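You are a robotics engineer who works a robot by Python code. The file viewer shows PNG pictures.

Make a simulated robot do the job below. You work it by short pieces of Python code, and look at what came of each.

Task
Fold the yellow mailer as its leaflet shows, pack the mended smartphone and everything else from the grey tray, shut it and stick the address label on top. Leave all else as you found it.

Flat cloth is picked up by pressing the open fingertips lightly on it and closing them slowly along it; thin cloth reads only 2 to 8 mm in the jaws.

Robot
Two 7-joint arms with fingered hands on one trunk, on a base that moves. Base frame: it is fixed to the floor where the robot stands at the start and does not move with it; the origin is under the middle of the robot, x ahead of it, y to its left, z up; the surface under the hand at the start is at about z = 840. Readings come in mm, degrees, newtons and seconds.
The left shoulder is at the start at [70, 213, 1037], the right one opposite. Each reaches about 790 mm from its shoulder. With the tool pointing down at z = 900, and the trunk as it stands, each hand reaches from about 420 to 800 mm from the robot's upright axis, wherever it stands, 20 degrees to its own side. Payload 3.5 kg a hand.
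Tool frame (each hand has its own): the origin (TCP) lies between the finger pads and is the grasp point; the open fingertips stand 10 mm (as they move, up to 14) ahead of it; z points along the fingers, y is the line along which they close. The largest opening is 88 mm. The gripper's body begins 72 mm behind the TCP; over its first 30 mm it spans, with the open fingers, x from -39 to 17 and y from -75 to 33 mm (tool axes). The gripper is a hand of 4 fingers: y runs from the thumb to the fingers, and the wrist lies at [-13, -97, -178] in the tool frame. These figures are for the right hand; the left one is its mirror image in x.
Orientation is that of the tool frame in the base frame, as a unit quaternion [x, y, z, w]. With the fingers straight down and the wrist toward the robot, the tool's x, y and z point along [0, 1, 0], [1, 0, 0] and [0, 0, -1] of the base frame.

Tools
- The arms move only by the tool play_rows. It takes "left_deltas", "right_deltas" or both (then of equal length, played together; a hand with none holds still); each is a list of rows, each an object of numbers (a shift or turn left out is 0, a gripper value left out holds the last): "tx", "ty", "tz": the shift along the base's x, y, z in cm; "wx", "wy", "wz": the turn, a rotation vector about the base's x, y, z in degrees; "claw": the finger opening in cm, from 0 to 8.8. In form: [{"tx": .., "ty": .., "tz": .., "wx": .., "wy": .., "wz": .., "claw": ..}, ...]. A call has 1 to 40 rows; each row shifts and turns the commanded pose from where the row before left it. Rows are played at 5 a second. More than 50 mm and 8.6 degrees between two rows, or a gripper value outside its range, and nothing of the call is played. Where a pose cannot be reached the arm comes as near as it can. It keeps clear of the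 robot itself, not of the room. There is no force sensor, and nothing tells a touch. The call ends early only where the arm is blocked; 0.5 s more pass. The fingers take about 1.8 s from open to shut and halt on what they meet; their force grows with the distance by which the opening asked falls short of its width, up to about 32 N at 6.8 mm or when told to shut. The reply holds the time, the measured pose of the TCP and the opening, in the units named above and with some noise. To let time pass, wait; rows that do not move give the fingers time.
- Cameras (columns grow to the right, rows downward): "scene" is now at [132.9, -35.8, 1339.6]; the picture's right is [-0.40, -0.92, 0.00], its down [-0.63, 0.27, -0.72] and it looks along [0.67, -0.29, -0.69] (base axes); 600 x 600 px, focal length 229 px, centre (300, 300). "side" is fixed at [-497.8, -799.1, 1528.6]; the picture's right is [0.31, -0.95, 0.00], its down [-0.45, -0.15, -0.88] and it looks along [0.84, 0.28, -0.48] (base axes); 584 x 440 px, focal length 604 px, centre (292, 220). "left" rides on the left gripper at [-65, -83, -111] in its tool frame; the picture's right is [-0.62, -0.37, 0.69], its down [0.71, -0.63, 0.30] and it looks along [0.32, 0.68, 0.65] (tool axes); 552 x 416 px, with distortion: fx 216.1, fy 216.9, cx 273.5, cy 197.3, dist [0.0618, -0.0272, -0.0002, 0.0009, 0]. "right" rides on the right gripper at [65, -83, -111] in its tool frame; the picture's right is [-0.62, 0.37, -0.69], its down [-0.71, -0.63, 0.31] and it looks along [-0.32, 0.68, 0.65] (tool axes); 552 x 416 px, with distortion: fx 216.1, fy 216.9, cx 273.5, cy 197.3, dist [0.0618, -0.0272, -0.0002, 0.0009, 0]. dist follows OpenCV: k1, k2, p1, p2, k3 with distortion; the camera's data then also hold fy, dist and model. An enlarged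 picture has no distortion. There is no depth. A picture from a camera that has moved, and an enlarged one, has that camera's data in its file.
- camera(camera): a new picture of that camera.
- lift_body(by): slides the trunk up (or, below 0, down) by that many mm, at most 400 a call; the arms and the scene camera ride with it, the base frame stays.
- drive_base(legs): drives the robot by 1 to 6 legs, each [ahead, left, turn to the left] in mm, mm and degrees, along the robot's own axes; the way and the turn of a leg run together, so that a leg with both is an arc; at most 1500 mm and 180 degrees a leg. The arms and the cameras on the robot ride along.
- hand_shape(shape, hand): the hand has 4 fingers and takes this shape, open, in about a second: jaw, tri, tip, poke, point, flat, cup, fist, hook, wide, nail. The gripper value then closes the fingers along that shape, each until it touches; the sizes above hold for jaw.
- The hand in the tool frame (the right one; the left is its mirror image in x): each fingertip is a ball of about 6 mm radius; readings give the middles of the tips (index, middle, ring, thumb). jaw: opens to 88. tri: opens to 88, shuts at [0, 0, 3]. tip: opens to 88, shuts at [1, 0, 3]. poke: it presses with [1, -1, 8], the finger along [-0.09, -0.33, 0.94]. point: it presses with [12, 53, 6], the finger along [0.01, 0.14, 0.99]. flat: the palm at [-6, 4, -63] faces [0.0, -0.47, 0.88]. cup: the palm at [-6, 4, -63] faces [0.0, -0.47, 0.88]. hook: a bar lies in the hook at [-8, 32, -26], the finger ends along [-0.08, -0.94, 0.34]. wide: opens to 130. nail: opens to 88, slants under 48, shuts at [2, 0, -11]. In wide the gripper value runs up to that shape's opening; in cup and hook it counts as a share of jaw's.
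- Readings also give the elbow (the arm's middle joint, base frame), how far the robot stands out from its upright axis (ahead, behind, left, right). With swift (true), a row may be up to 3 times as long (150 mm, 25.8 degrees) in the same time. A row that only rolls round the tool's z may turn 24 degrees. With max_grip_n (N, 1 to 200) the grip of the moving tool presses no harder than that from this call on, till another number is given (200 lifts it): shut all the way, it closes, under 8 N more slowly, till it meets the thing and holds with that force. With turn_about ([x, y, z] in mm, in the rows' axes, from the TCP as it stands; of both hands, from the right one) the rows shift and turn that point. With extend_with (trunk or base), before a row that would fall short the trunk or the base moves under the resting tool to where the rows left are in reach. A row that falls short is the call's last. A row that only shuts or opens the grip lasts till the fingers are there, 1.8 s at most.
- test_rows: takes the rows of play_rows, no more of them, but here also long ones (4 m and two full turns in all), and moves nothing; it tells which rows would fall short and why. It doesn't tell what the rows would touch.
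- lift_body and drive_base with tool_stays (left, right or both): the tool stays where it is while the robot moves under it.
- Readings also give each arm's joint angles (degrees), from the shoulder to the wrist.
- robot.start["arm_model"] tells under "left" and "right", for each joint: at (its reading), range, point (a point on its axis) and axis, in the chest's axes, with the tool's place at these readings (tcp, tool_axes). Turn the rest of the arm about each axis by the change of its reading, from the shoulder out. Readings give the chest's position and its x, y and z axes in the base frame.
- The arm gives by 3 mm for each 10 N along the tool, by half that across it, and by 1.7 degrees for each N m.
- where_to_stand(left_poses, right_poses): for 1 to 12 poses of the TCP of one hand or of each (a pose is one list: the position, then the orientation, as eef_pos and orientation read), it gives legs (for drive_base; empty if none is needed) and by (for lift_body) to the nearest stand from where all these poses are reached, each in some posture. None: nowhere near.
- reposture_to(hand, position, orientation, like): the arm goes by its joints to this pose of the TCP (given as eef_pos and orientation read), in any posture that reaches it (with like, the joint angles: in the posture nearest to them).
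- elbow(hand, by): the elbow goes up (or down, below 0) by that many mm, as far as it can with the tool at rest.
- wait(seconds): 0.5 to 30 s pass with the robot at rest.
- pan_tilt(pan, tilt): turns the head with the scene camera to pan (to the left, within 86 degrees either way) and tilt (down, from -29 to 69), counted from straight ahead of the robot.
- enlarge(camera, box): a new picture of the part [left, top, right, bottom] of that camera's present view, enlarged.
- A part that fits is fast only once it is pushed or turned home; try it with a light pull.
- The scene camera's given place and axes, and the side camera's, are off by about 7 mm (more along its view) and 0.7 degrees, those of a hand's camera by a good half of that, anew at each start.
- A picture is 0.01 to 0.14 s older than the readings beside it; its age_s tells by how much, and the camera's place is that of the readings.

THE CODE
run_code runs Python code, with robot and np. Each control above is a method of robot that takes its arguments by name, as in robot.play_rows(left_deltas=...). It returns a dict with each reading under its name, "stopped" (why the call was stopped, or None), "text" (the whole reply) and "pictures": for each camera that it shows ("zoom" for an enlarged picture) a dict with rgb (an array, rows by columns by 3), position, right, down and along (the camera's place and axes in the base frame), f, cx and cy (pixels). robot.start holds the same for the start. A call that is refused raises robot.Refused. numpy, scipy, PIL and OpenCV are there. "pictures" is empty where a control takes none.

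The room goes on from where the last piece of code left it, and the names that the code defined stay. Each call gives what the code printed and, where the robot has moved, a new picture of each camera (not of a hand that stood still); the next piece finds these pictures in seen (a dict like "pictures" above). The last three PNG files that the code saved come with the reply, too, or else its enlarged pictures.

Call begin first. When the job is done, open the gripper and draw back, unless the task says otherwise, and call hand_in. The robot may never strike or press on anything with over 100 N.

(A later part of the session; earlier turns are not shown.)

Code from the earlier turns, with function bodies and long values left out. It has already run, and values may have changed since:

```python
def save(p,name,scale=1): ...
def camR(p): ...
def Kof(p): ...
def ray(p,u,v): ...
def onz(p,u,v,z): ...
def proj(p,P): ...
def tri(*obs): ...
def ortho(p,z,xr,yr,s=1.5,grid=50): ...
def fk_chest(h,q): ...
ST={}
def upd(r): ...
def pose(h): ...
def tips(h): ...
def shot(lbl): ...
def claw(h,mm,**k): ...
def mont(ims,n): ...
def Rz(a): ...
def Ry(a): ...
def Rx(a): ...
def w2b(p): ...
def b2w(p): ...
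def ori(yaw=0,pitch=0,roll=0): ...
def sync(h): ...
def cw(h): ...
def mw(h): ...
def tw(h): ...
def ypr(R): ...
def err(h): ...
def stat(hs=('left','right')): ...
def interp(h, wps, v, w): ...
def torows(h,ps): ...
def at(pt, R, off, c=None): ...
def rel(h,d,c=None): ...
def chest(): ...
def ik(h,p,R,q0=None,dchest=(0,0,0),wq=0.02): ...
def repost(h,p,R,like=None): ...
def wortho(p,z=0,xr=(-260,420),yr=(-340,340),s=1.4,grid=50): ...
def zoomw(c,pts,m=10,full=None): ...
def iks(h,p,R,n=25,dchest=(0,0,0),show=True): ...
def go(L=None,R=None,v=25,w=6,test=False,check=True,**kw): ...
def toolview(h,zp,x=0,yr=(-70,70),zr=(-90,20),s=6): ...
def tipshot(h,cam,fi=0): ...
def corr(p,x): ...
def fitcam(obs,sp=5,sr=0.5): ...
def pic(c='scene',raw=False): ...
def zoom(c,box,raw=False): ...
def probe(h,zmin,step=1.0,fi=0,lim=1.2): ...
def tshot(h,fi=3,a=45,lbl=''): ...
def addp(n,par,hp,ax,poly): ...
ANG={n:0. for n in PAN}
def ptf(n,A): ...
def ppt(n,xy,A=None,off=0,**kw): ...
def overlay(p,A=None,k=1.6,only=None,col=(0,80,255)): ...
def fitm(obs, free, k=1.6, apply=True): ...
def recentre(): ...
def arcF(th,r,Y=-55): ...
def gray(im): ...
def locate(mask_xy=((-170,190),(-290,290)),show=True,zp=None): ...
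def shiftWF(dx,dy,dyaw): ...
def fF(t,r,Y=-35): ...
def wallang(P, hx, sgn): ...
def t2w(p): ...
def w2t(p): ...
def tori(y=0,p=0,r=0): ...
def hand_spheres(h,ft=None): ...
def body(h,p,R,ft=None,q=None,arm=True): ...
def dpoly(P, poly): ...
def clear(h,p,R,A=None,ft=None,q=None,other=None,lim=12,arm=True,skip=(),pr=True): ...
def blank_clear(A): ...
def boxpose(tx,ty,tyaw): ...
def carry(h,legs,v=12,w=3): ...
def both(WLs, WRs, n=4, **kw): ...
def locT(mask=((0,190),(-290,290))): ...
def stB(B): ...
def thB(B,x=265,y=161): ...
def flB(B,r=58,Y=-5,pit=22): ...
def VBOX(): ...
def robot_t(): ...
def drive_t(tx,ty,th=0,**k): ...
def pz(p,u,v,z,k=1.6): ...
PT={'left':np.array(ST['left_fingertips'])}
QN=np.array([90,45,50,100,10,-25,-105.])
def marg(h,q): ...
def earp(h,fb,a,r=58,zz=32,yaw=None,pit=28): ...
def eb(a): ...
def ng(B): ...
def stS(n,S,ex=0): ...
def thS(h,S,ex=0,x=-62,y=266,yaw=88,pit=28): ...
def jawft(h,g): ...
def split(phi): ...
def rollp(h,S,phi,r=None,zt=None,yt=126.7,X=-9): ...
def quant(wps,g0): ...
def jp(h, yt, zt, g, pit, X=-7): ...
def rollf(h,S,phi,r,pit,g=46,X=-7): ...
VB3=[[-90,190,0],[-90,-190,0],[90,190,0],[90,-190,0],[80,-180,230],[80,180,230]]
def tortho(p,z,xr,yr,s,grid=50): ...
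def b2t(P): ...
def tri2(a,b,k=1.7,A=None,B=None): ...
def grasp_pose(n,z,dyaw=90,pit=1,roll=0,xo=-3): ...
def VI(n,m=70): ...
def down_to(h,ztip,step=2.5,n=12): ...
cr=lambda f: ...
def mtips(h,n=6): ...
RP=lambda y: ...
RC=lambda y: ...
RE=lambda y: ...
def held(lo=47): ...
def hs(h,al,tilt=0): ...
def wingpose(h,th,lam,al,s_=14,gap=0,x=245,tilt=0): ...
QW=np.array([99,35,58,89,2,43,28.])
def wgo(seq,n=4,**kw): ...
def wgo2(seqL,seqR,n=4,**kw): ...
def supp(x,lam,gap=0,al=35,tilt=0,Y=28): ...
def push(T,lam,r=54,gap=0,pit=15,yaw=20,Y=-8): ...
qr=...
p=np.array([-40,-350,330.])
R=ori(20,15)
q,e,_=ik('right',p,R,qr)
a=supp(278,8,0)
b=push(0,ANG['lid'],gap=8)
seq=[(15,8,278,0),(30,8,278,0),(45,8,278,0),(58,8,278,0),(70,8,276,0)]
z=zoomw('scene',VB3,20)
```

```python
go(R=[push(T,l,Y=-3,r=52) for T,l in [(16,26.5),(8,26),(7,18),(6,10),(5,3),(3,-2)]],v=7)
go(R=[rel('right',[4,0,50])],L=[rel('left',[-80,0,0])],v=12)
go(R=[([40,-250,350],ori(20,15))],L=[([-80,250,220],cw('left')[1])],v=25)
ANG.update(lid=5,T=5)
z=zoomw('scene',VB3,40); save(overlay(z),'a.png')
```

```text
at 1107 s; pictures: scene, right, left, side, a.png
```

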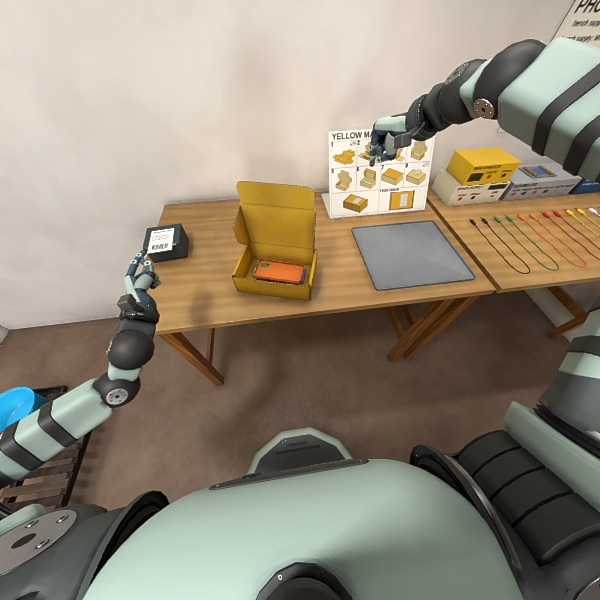

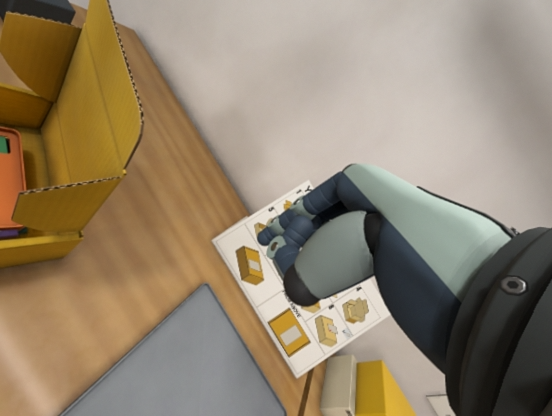

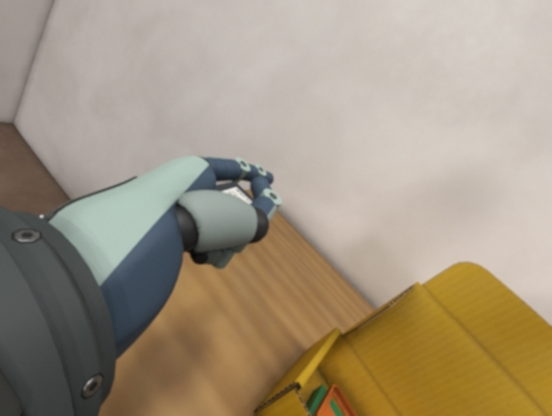

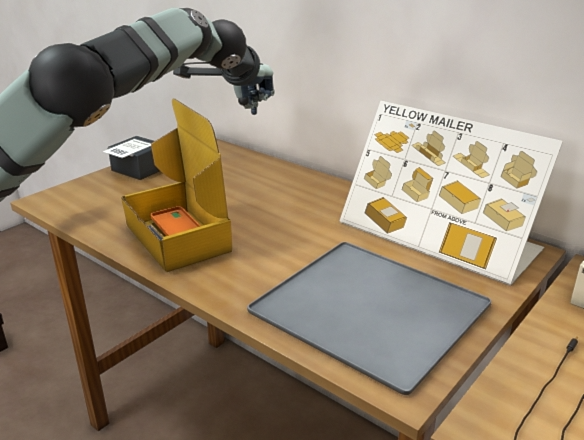

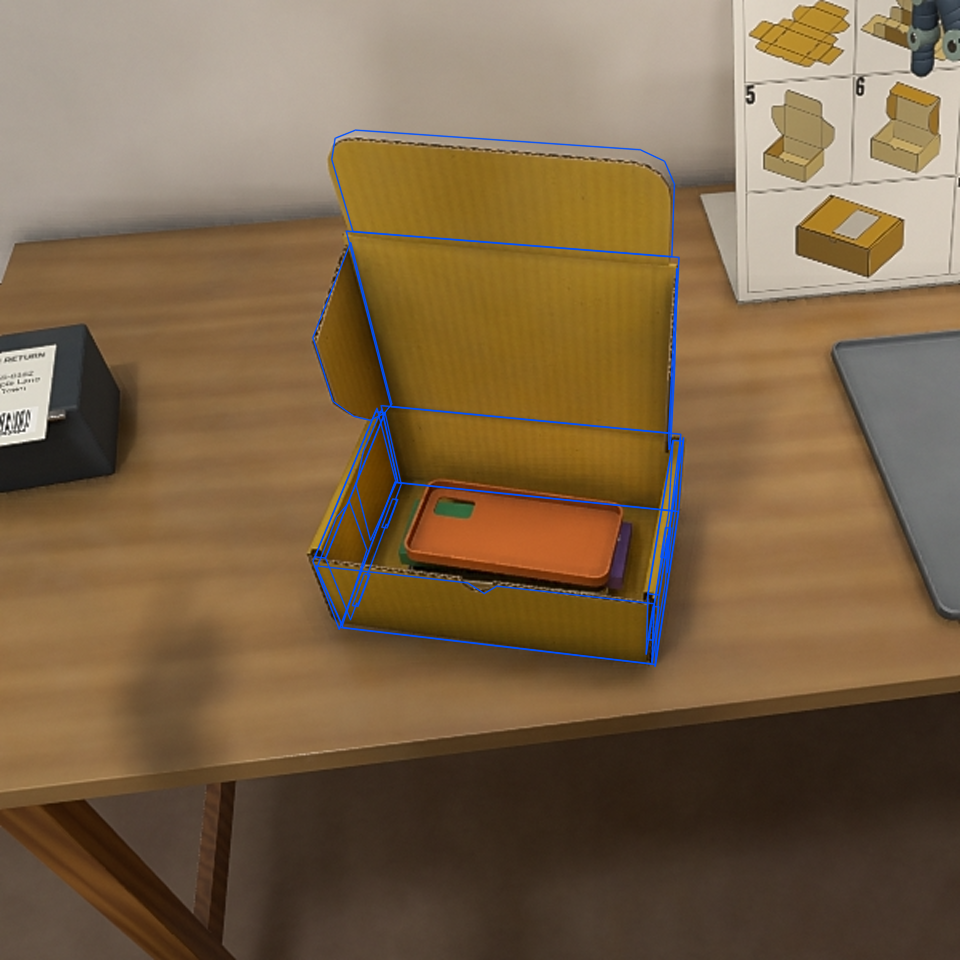

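```python
fitm([(z,'F',(-152.3,116),(313,564)),(z,'F',(-152.3,-116),(647,602)),(z,'F',(-76.2,116,-1.5),(337,625)),(z,'F',(-76.2,-116,-1.5),(648,662)),(z,'Wl',(272,175.6),(314,339)),(z,'T',(374,83.5),(352,139)),(z,'T',(374,-83.5),(640,161)),(z,'lid',(303,108),(344,235)),(z,'lid',(303,-108),(677,262))],['dx','dy','dyaw','lid','T','Wl'])
recentre(); print(w2t([0,0,0]))
for yaw in (0,17):
  for pit in (0,10):
    p=Rz(yaw)@np.array([-50,115.5,62]);R=ori(-90+yaw,pit)
    q=clear('left',p,R,A={'dyaw':yaw},ft=jawft('left',36),q=QN,lim=25); print(marg('left',q))
```

```text
{'dx': 27.4, 'dy': -2.7, 'dyaw': -17.4, 'lid': 6.8, 'T': 7.7, 'Wl': 83.1} res [ 0.2 -1.6  1.6  0.7  1.9  0.1 -0.2  2.  -0.2  1.2 -0.8 -0.5 -2.2 -0.3  0.4 -1.7  0.1 -0.2]
WF [ 548.9 -172.2  840. ] -38.7
[147.4  -2.7   0. ]
[-50. 116.  62.] ik15 [  87    3   35   11    0  -86 -108] [(12, 'Il', 'idxtip'), (12, 'Il', 'midtip'), (13, 'Sl', 'thtip'), (15, 'Fel', 'thtip'), (17, 'F', 'idxDIP'), (17, 'F', 'idxtip'), (17, 'Fel', 'idxtip'), (19, 'Pl', 'ringtip'), (19, 'Wl', 'palm'), (20, 'Sl', 'idxtip'), (21, 'Pl', 'idxtip'), (23, 'Wl', 'palm')]
9.35179446997229
[-50. 116.  62.] ik24 [  85    6   44   11    0  -88 -111] [(12, 'Il', 'idxtip'), (12, 'Il', 'ringtip'), (13, 'Sl', 'thtip'), (15, 'Fel', 'thtip'), (16, 'Pl', 'ringtip'), (17, 'F', 'idxDIP'), (17, 'F', 'idxtip'), (18, 'Fel', 'idxtip'), (18, 'Pl', 'idxtip'), (19, 'Sl', 'ringtip'), (20, 'Wl', 'palm'), (23, 'Wl', 'palm')]
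9.31653936993022
[-82.  96.  62.] ik0 [ 103   17   42   54   14  -55 -105] [(12, 'Il', 'idxtip'), (12, 'Il', 'midtip'), (13, 'Sl', 'thtip'), (15, 'Fel', 'thtip'), (17, 'F', 'idxDIP'), (17, 'F', 'idxtip'), (17, 'Fel', 'idxtip'), (19, 'Pl', 'ringtip'), (19, 'Wl', 'palm'), (20, 'Sl', 'ringtip'), (21, 'Pl', 'idxtip'), (23, 'Wl', 'palm')]
39.91439623000344
[-82.  96.  62.] ik0 [  98   22   48   53    9  -58 -106] [(12, 'Il', 'idxtip'), (12, 'Il', 'ringtip'), (13, 'Sl', 'thtip'), (15, 'Fel', 'thtip'), (16, 'Pl', 'ringtip'), (17, 'F', 'idxDIP'), (17, 'F', 'idxtip'), (18, 'Fel', 'idxtip'), (18, 'Pl', 'idxtip'), (19, 'Sl', 'ringtip'), (20, 'Wl', 'palm'), (23, 'Wl', 'palm')]
45.13085404161825
at 1107 s; pictures: none, as the robot has not moved
```

```python
drive_t(-415,10)
upd(robot.hand_shape(shape='jaw',hand='left')); claw('left',36)
R=ori(-90,3); p=np.array([-50,115.5,62])
q=clear('left',p,R,ft=jawft('left',36),q=QN,lim=10); print(marg('left',q))
p0=np.array([-140,300,260.]); q0,e,_=ik('left',p0,ori(-60,3),q); print(q0.round(),e, cw('left')[0])
repost('left',p0,ori(-60,3),q0)
go(L=[([-75,150,170],R),([-52,115.5,115],R)],v=20)
go(L=[([-50,115.5,90],R)],v=8)
stat(('left',))
z=zoomw('scene',VB3,20); save(overlay(z),'a.png')
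```

```text
robot (array([-416.6,    5.2,    0. ]), -0.1999999999999993)
[-50. 116.  62.] ik0 [ 107   20   39   65   11  -61 -116] []
43.22580126216718
[ 144.   44.   25.   75.   29.  -69. -111.] 0.008272251125587186 [-93.6 245.8 220.1]
L tcp [-49.3 116.1  91.1] ypr [-90.1   2.8   0. ] err [0.7 0.6 1.1] [ 0.2 -0.  -0.1] gap 35.7 idx [-54.3  92.2  89.9] th [-49.5 141.7  86.6] q [ 110   21   39   67   11  -62 -115]
at 1122 s; pictures: scene, right, left, side, a.png
```

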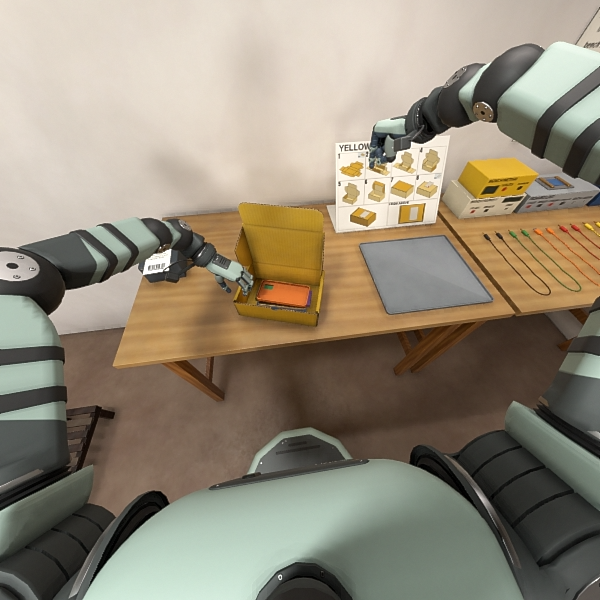

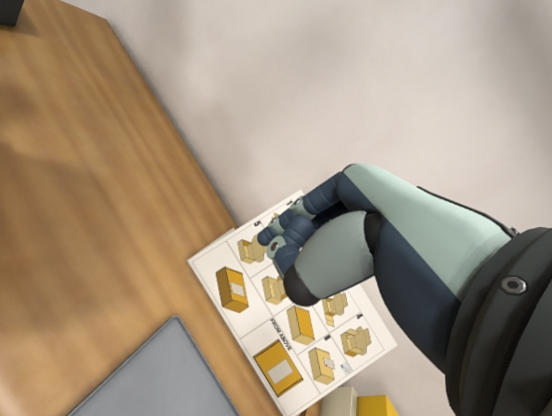

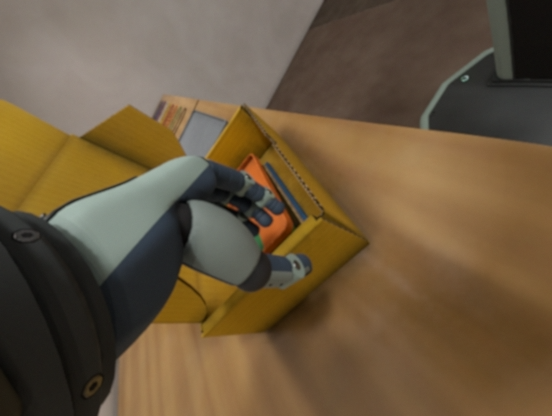

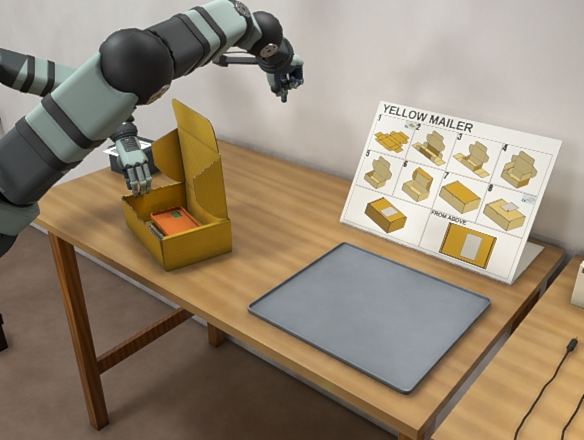

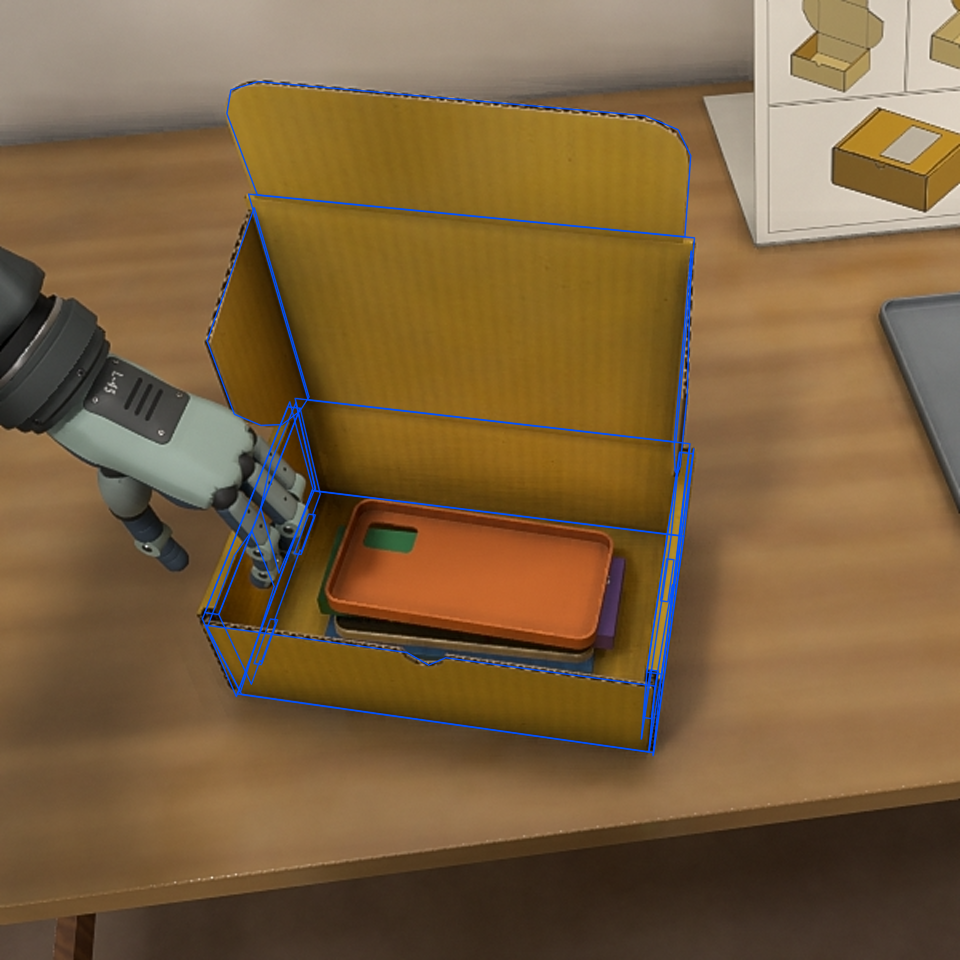

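```python
go(L=[([-50,115.5,64],R)],v=8)
claw('left',0,max_grip_n=10); upd(robot.wait(seconds=0.7))
stat(('left',))
carry('left',[(135,-2,-9),(120,0,0)],v=6,w=2)
stat(('left',))
z=zoomw('scene',VB3,20); save(overlay(z),'a.png')
```

```text
L tcp [-48.  115.9  66.2] ypr [-90.2   2.8   0. ] err [2.  0.4 2.2] [ 0.2 -0.  -0.2] gap 2.2 idx [-51.4 110.   62.7] th [-47.9 126.4  62.6] q [ 107   20   38   65    9  -61 -116]
WF [ 524.3 -159.8  840. ] -21.3
L tcp [-49.8 116.5  66.3] ypr [-90.4   3.1   0.1] err [0.2 1.  2.3] [-0.1 -0.1 -0.4] gap 1.3 idx [-55.4 110.6  61.8] th [-49.6 127.   62.6] q [ 112   36   45   97   17  -32 -107]
at 1128 s; pictures: scene, left, side, a.png
```

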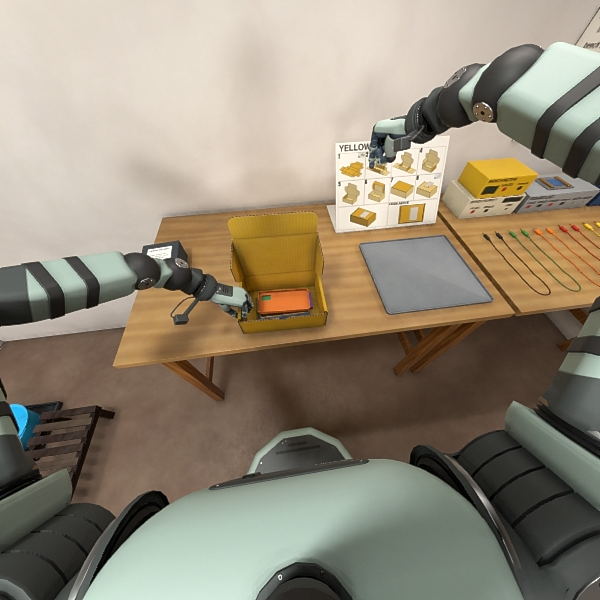

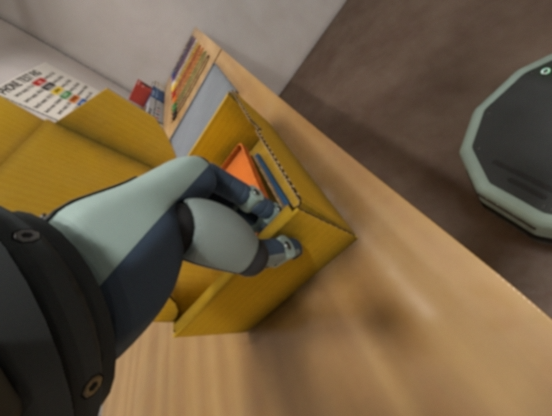

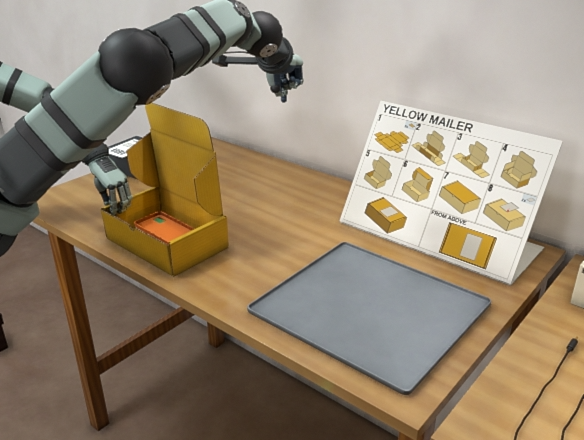

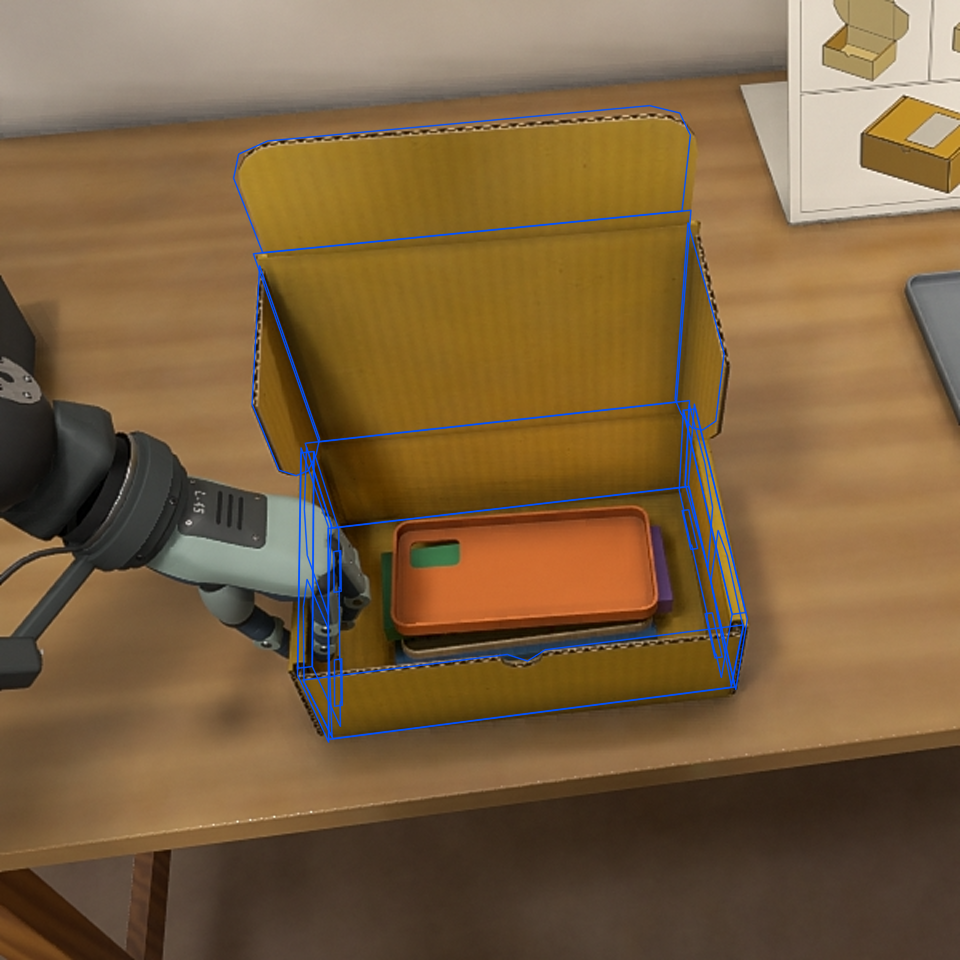

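```python
go(L=[rel('left',[0,0,-4])],v=2,check=False)
stat(('left',))
upd(robot.hand_shape(shape='point',hand='right'))
def tuckpose(T,lam,al,s_=15,gap=0,Y=0,yaw=5):
    # al: tool z below horizontal; the finger is 8 degrees flatter
    R=ori(yaw,90-al); af=np.radians(al-8); d=np.array([np.cos(af),0,-np.sin(af)]); m=np.array([np.sin(af),0,np.cos(af)])
    psi=T+lam+ANG['B']-90
    if psi<90-(al-8): c=ppt('T',(374,Y),off=-1.5,T=T,lid=lam)+s_*d+(7+gap)*m
    else: c=ppt('T',(374-s_,Y),off=-(7.5+gap),T=T,lid=lam)
    return at(c,R,PT['right'][0])
TSQ=[(7.7,6.8,30),(15,4,30),(25,1,30),(40,-4,30),(55,-9,30),(70,-13,30),(85,-16,32),(100,-17,40),(115,-17,50),(130,-16,58)]
q=QW
for T,l,al in TSQ:
    b=tuckpose(T,l,al); print(T,ppt('T',(374,0),T=T,lid=l).round(0),end=' ')
    q=clear('right',*b,A={'T':T,'lid':l},ft=PT['right'],q=q,lim=12,other=(*cw('left'),None))
z=zoomw('scene',VB3,20); save(overlay(z),'a.png')
```

```text
L tcp [-49.2 115.1  64.4] ypr [-90.4   3.3   0.5] err [ 0.8 -0.4  4.4] [-0.3 -0.5 -0.4] gap 1.4 idx [-54.7 109.6  61.1] th [-49.  125.6  60.7] q [ 112   36   45   97   17  -32 -107]
7.7 [ 59.   0. 298.] [ 51. -15. 253.] ik0 [112  20  63 116  40  87 -24] [(6, 'T', 'idxDIP'), (9, 'T', 'thtip')]
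15 [ 60.   0. 297.] [ 53. -15. 253.] ik0 [112  19  62 115  39  86 -23] [(6, 'T', 'idxDIP'), (10, 'T', 'thtip')]
25 [ 60.   0. 294.] [ 53. -15. 250.] ik0 [112  19  62 115  39  87 -23] [(6, 'T', 'idxDIP'), (10, 'T', 'idxtip')]
40 [ 62.   0. 287.] [ 55. -15. 243.] ik0 [112  18  60 115  39  87 -22] [(6, 'T', 'idxDIP'), (8, 'T', 'idxtip')]
55 [ 65.   0. 277.] [ 57. -15. 234.] ik0 [112  16  57 113  38  87 -20] [(6, 'T', 'idxDIP'), (7, 'T', 'idxtip')]
70 [ 66.   0. 264.] [ 58. -15. 221.] ik0 [112  14  55 113  37  88 -18] [(5, 'T', 'idxtip'), (6, 'T', 'idxDIP')]
85 [ 66.   0. 249.] [ 56. -15. 206.] ik0 [111  14  55 112  37  87 -18] [(1, 'T', 'idxtip'), (6, 'T', 'idxDIP')]
100 [ 63.   0. 232.] [ 47. -15. 196.] ik0 [103  22  68 115  44  82 -26] [(0, 'T', 'idxtip'), (12, 'T', 'idxDIP')]
115 [ 62.   0. 213.] [ 37. -16. 188.] ik0 [ 94  22  87 113  73  73 -14] [(0, 'T', 'idxtip')]
130 [ 64.   0. 195.] [ 32. -16. 179.] ik0 [ 95  21  90 111  80  63 -11] [(0, 'T', 'idxtip')]
at 1131 s; pictures: scene, side, a.png
```

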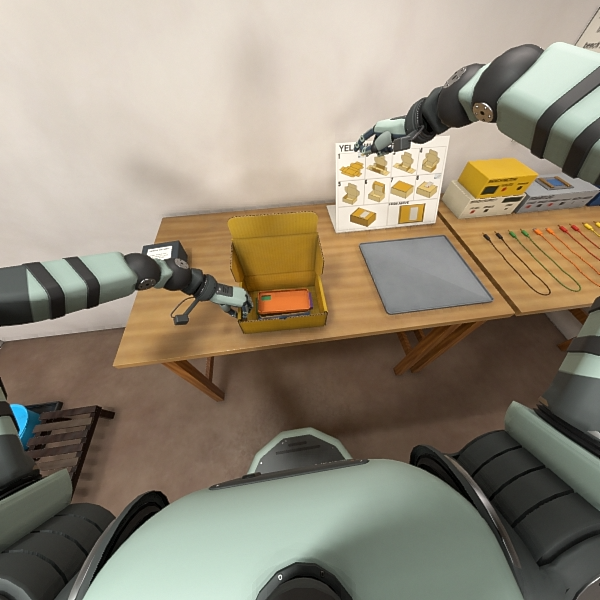

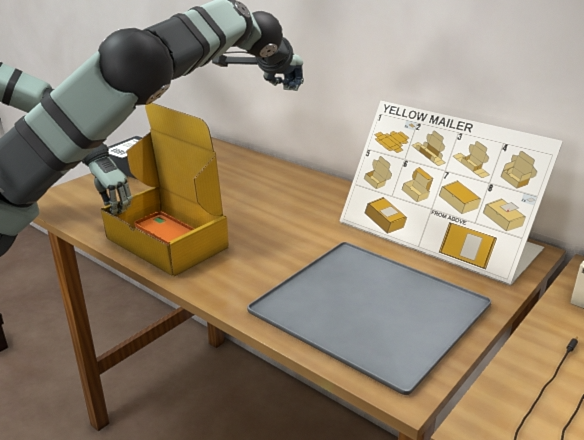

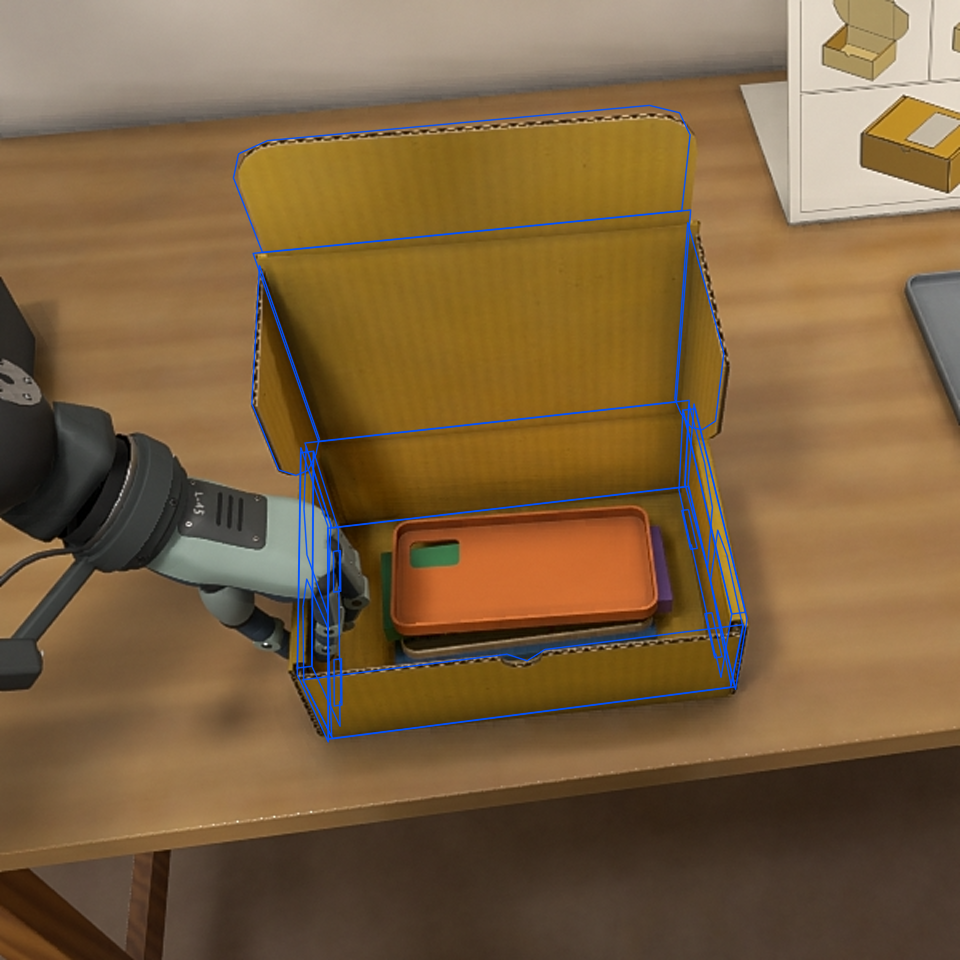

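```python
fitm([(z,'F',(-152.3,116),(299,678)),(z,'F',(-152.3,-116),(737,634)),(z,'F',(-76.2,116,-1.5),(325,736)),(z,'F',(-76.2,-116,-1.5),(731,694)),(z,'Wl',(272,175.6),(255,403)),(z,'Wr',(272,-175.6),(728,368)),(z,'T',(374,83.5),(265,146)),(z,'T',(374,-83.5),(660,116)),(z,'lid',(303,108),(257,255)),(z,'lid',(303,-108),(699,221))],['dx','dy','dyaw','lid','T','Wl','Wr'])
b=tuckpose(ANG['T'],ANG['lid'],30,gap=5,yaw=10)
go(R=[([40,-200,370],ori(20,30)),([0,-60,320],b[1]),(b[0]+[-20,0,25],b[1])],v=20)
go(R=[b],v=6)
stat()
z=zoomw('scene',VB3,20); save(overlay(z),'a.png')
save(zoomw('side',[ppt('T',(374,0))+np.array([a,b_,c]) for a in(-60,60) for b_ in(-60,60) for c in(-50,40)]),'b.png',1.3)
```

```text
{'dx': -1.3, 'dy': 0.1, 'dyaw': -1.9, 'lid': 8.2, 'T': 7.4, 'Wl': 84.1, 'Wr': 83.2} res [-1.3 -1.5  1.5 -0.6  1.6  0.6 -2.1  2.1  0.   2.  -0.2 -1.1  3.8 -0.4 -2.7  0.9  0.2 -0.3 -1.  -0.4]
L tcp [-49.1 116.2  63.7] ypr [-90.4   3.2   0.4] err [0.9 0.7 3.7] [-0.2 -0.4 -0.4] gap 2.5 idx [-54.2 109.4  60.4] th [-48.9 126.6  60. ] q [ 112   36   45   97   17  -32 -107]
R tcp [ 47.8 -18.2 257.9] ypr [ 9.9 59.7  0.3] err [-0.7  0.4  0.3] [0.1 0.3 0.1] gap 80.8 idx [ 71.6  -1.3 304.2] th [ 39.1  -4.8 291.2] q [124  11  50 118  50  81   2]
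at 1136 s; pictures: scene, right, side, a.png, b.png
```

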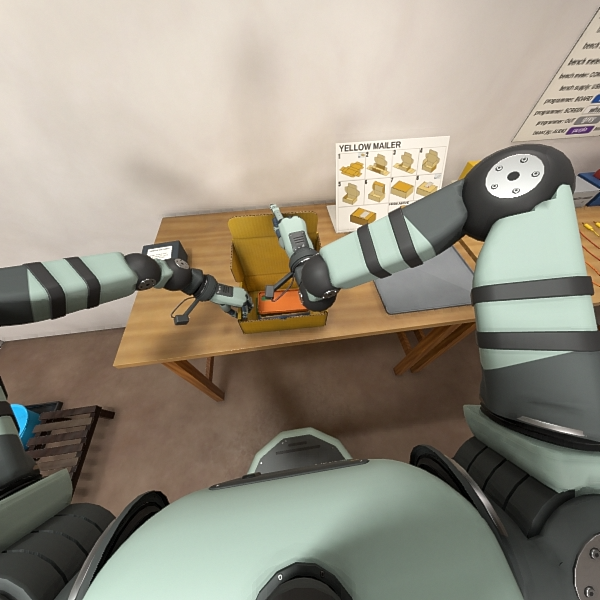

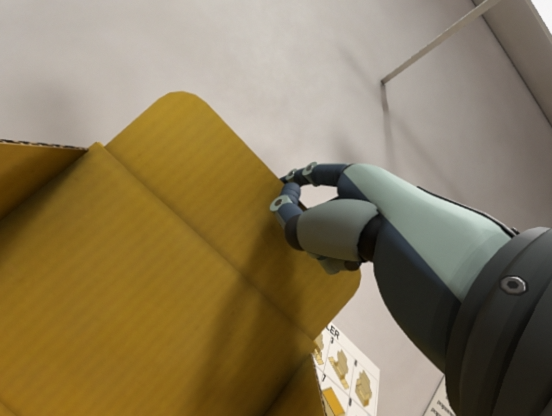

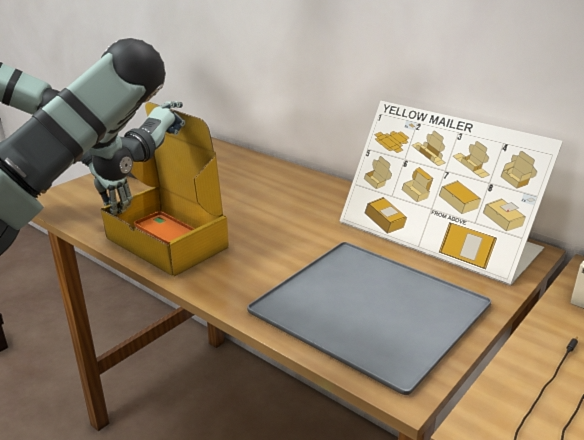

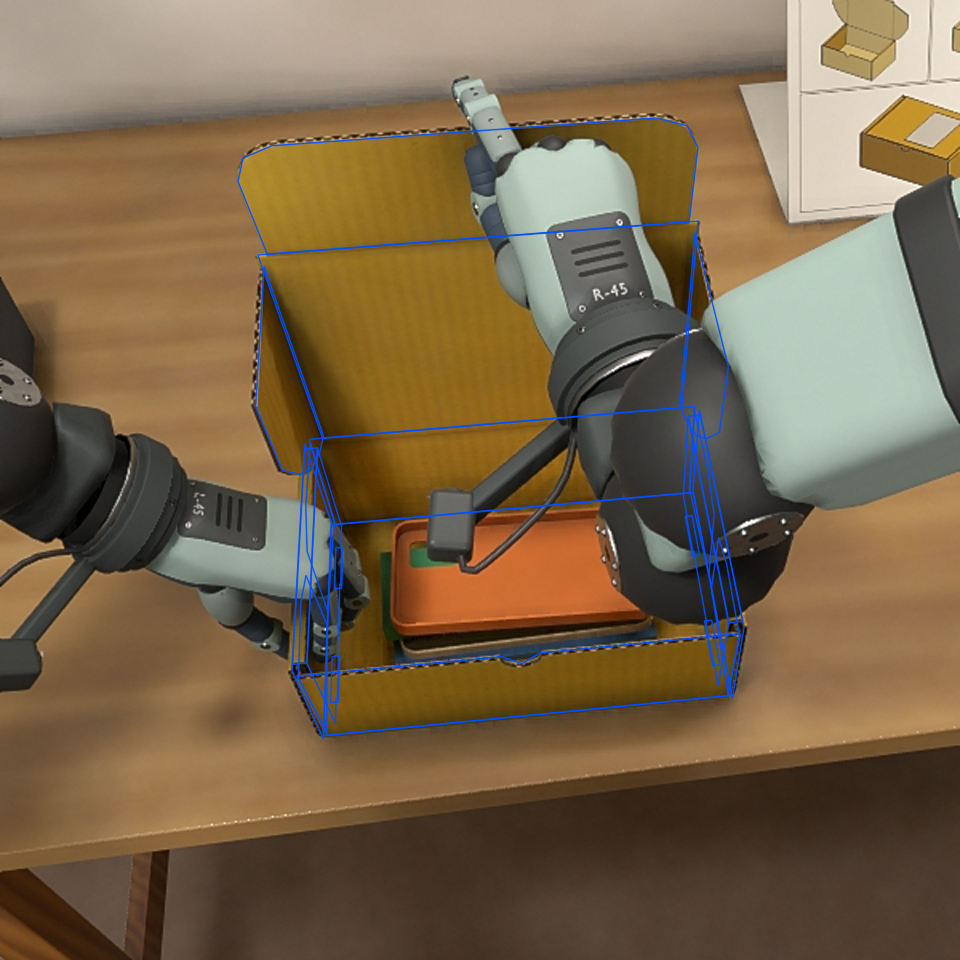

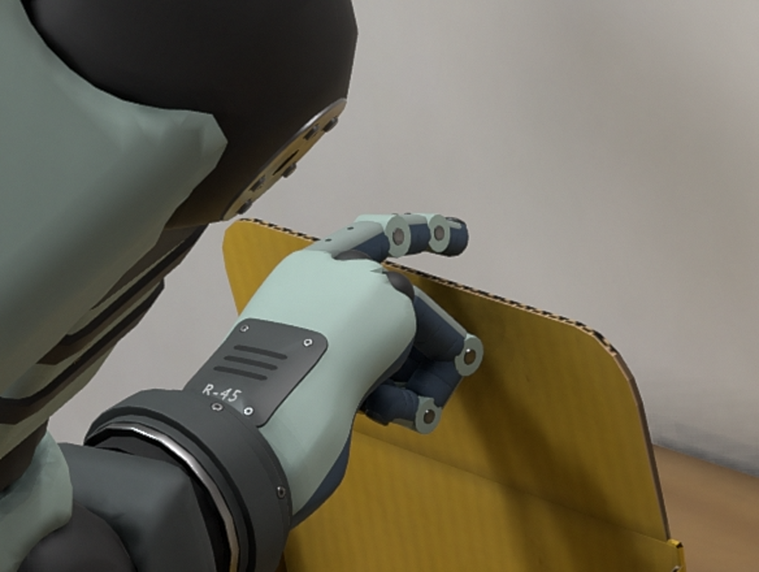

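```python
TSQ=[(8,8,30),(15,5.5,30),(25,2,30),(40,-3,30),(55,-8,30),(70,-12,30),(85,-15,32),(100,-16,40),(115,-16,50),(130,-15,58)]
go(R=[tuckpose(*s,yaw=10) for s in TSQ[:4]],v=2)
stat()
z=zoomw('scene',VB3,20); save(overlay(z,dict(ANG,T=40,lid=-3)),'a.png')
save(zoomw('side',VB3,20),'b.png',1.5)
```

```text
L tcp [-49.3 116.1  63.8] ypr [-90.4   3.4   0.4] err [0.7 0.6 3.8] [-0.4 -0.4 -0.4] gap 2.5 idx [-54.4 109.3  60.6] th [-49.1 126.5  60.1] q [ 112   36   45   96   17  -32 -107]
R tcp [ 50.6 -18.7 246.8] ypr [ 9.7 60.3  0.5] err [-0.4 -0.   4. ] [ 0.3 -0.2  0.1] gap 0.0 idx [ 74.6  -2.5 297. ] th [ 41.6  -5.4 280. ] q [122   9  48 116  48  83   4]
at 1139 s; pictures: scene, right, side, a.png, b.png
```

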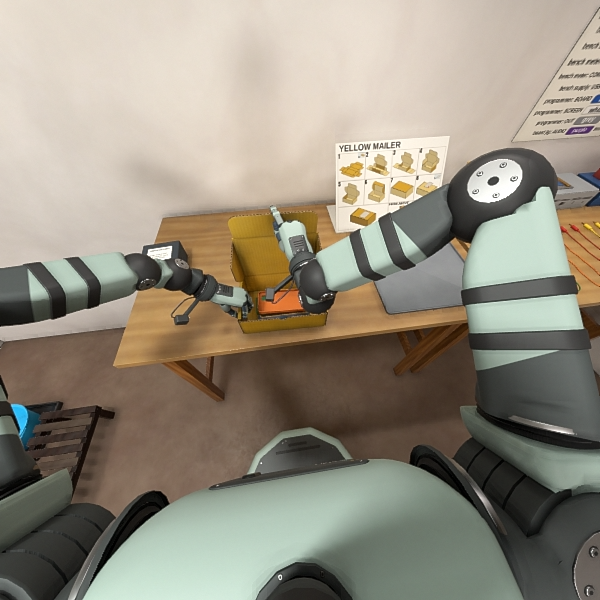

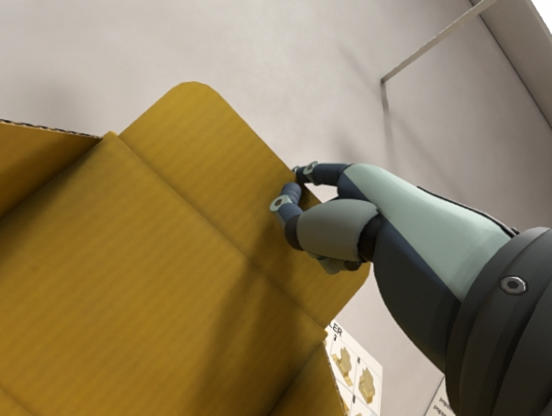

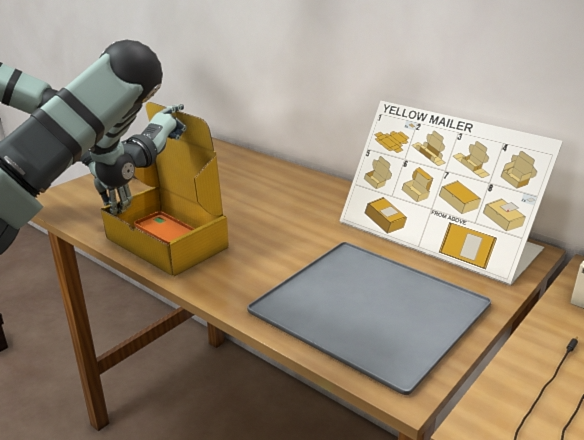

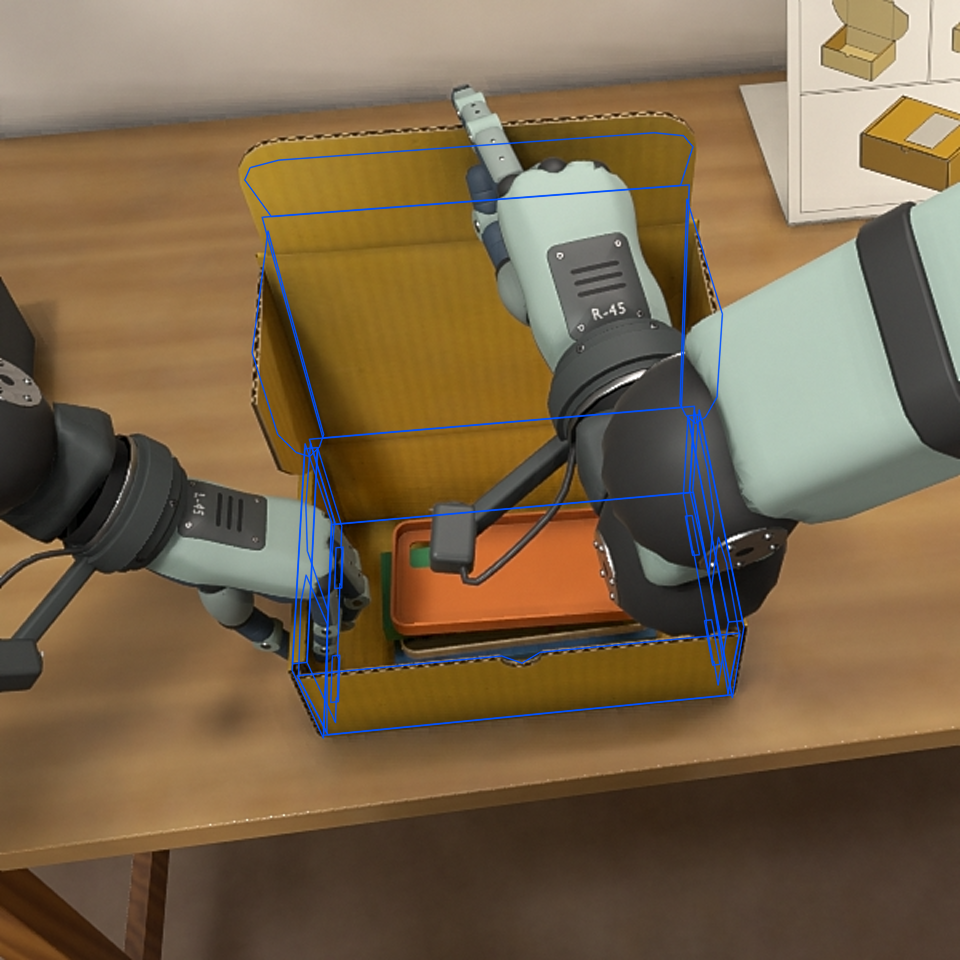

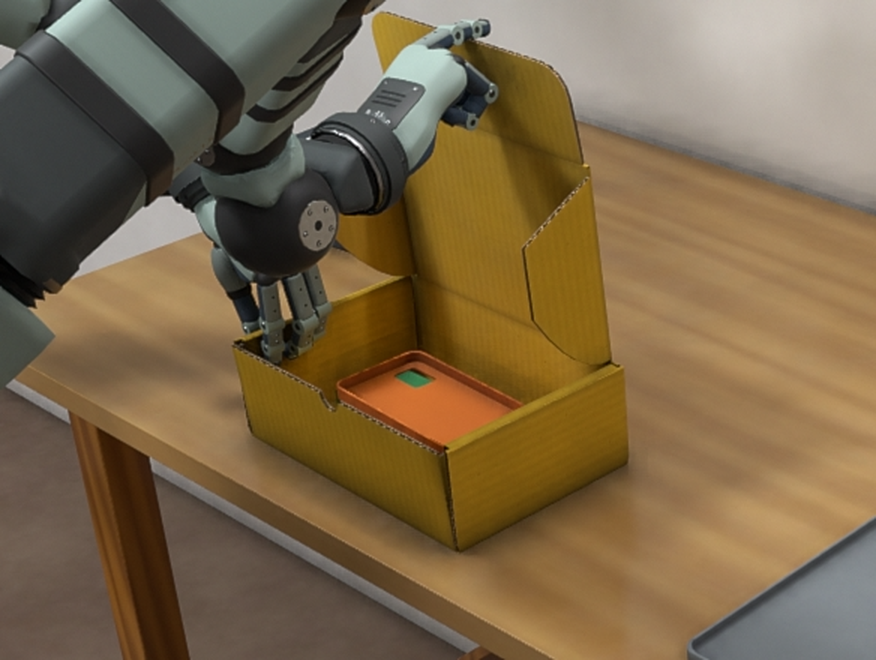

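```python
go(R=[tuckpose(42,l,30,yaw=10) for l in (2,7)],v=4)
stat(('right',))
z=zoomw('scene',VB3,20); save(overlay(z,dict(ANG,T=42,lid=7)),'a.png')
save(zoomw('side',VB3,20),'b.png',1.5)
```

```text
R tcp [ 13.2 -17.7 237.9] ypr [ 9.7 59.9  0.4] err [-0.3 -0.3  3.6] [0.2 0.1 0.1] gap 80.8 idx [ 36.4  -2.8 282.3] th [  3.3  -4.5 272.1] q [111  20  62 124  50  92 -12]
at 1141 s; pictures: scene, right, side, a.png, b.png
```

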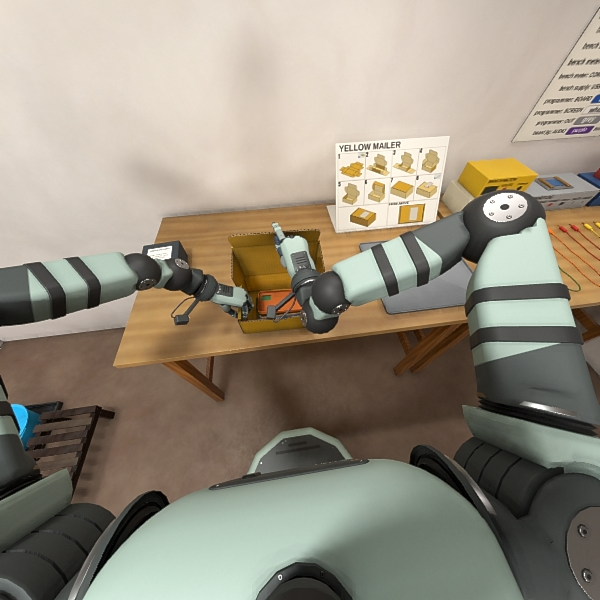

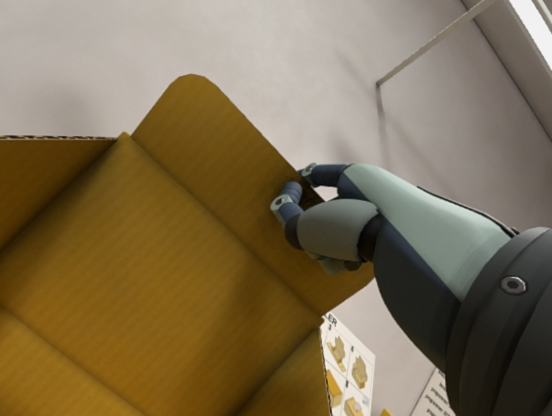

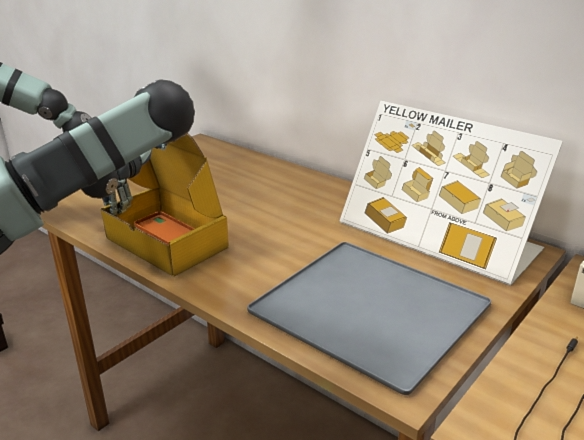

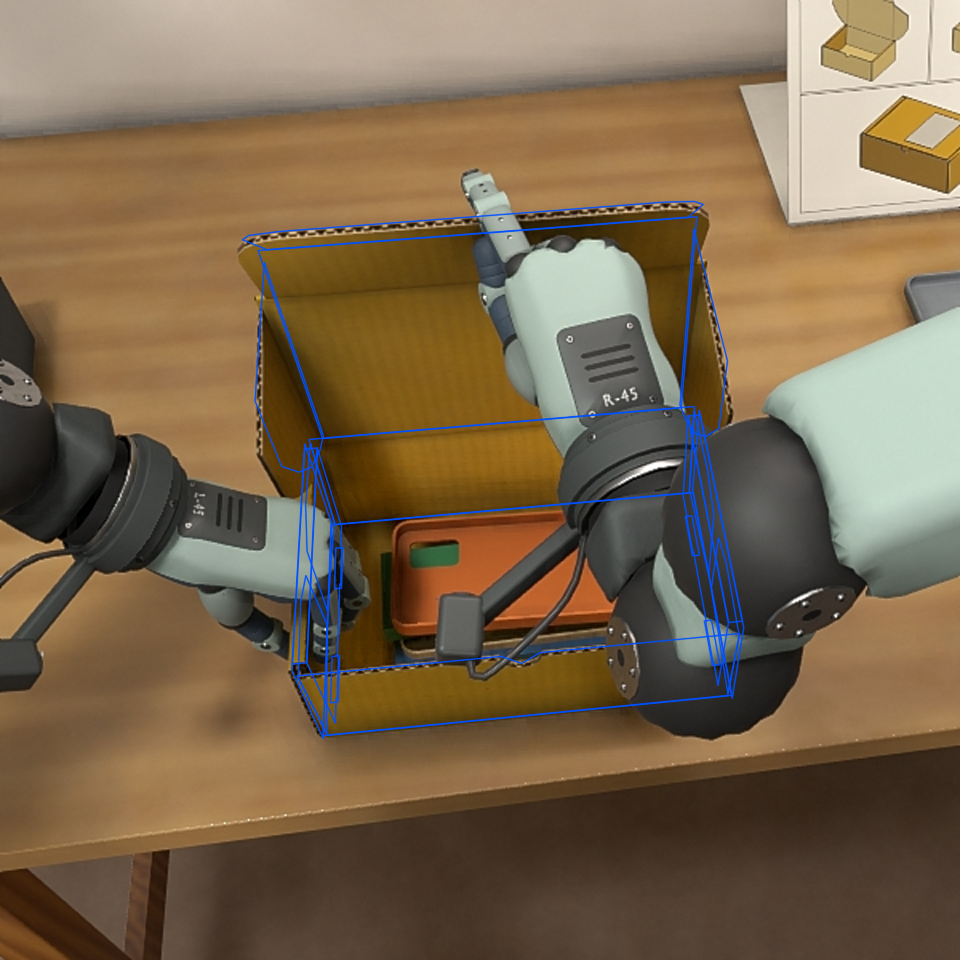

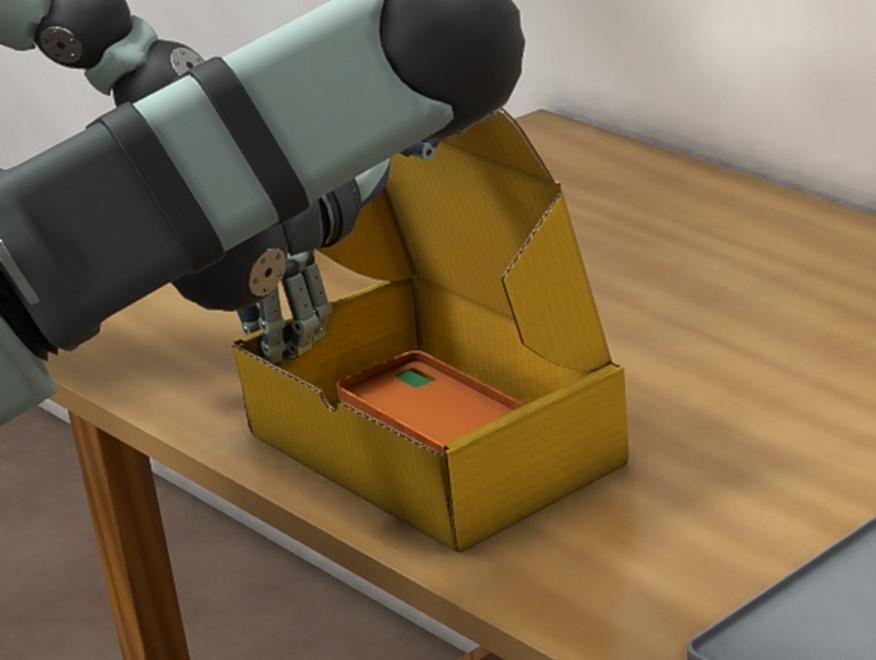

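```python
A0=dict(ANG)
ANG.update(lid=20,T=12)
fitm([(z,'Wl',(272,175.6),(259,453)),(z,'T',(374,83.5),(262,238)),(z,'T',(374,-83.5),(675,207)),(z,'lid',(303,108),(255,298)),(z,'lid',(303,-108),(707,262))],['lid','T'])
p,R=mw('right'); E=ppt('T',(374,-2)); print('edge',E.round(1),'in tool',(R.T@(E-p)).round(1), np.array(ST['right_fingertips']).round(1).tolist())
save(zoom('right',[240,130,360,230]),'a.png',1.5)
print(ST['right_joint angles'])
```

```text
{'lid': 18.2, 'T': 15.2} res [ 1.   1.5  6.2 -0.2 -3.8  0.2  0.7 -0.6 -1.5 -0.3]
edge [  6.3  -2.1 284.8] in tool [ 16.8  38.5 -27. ] [[10.8, 51.2, -0.2], [-8.1, -6.6, -47.9], [-21.5, -7.7, -51.7], [14.9, 25.8, -23.5]]
[111.1, 19.9, 61.5, 124.0, 50.1, 91.9, -11.6]
at 1141 s; pictures: a.png
```

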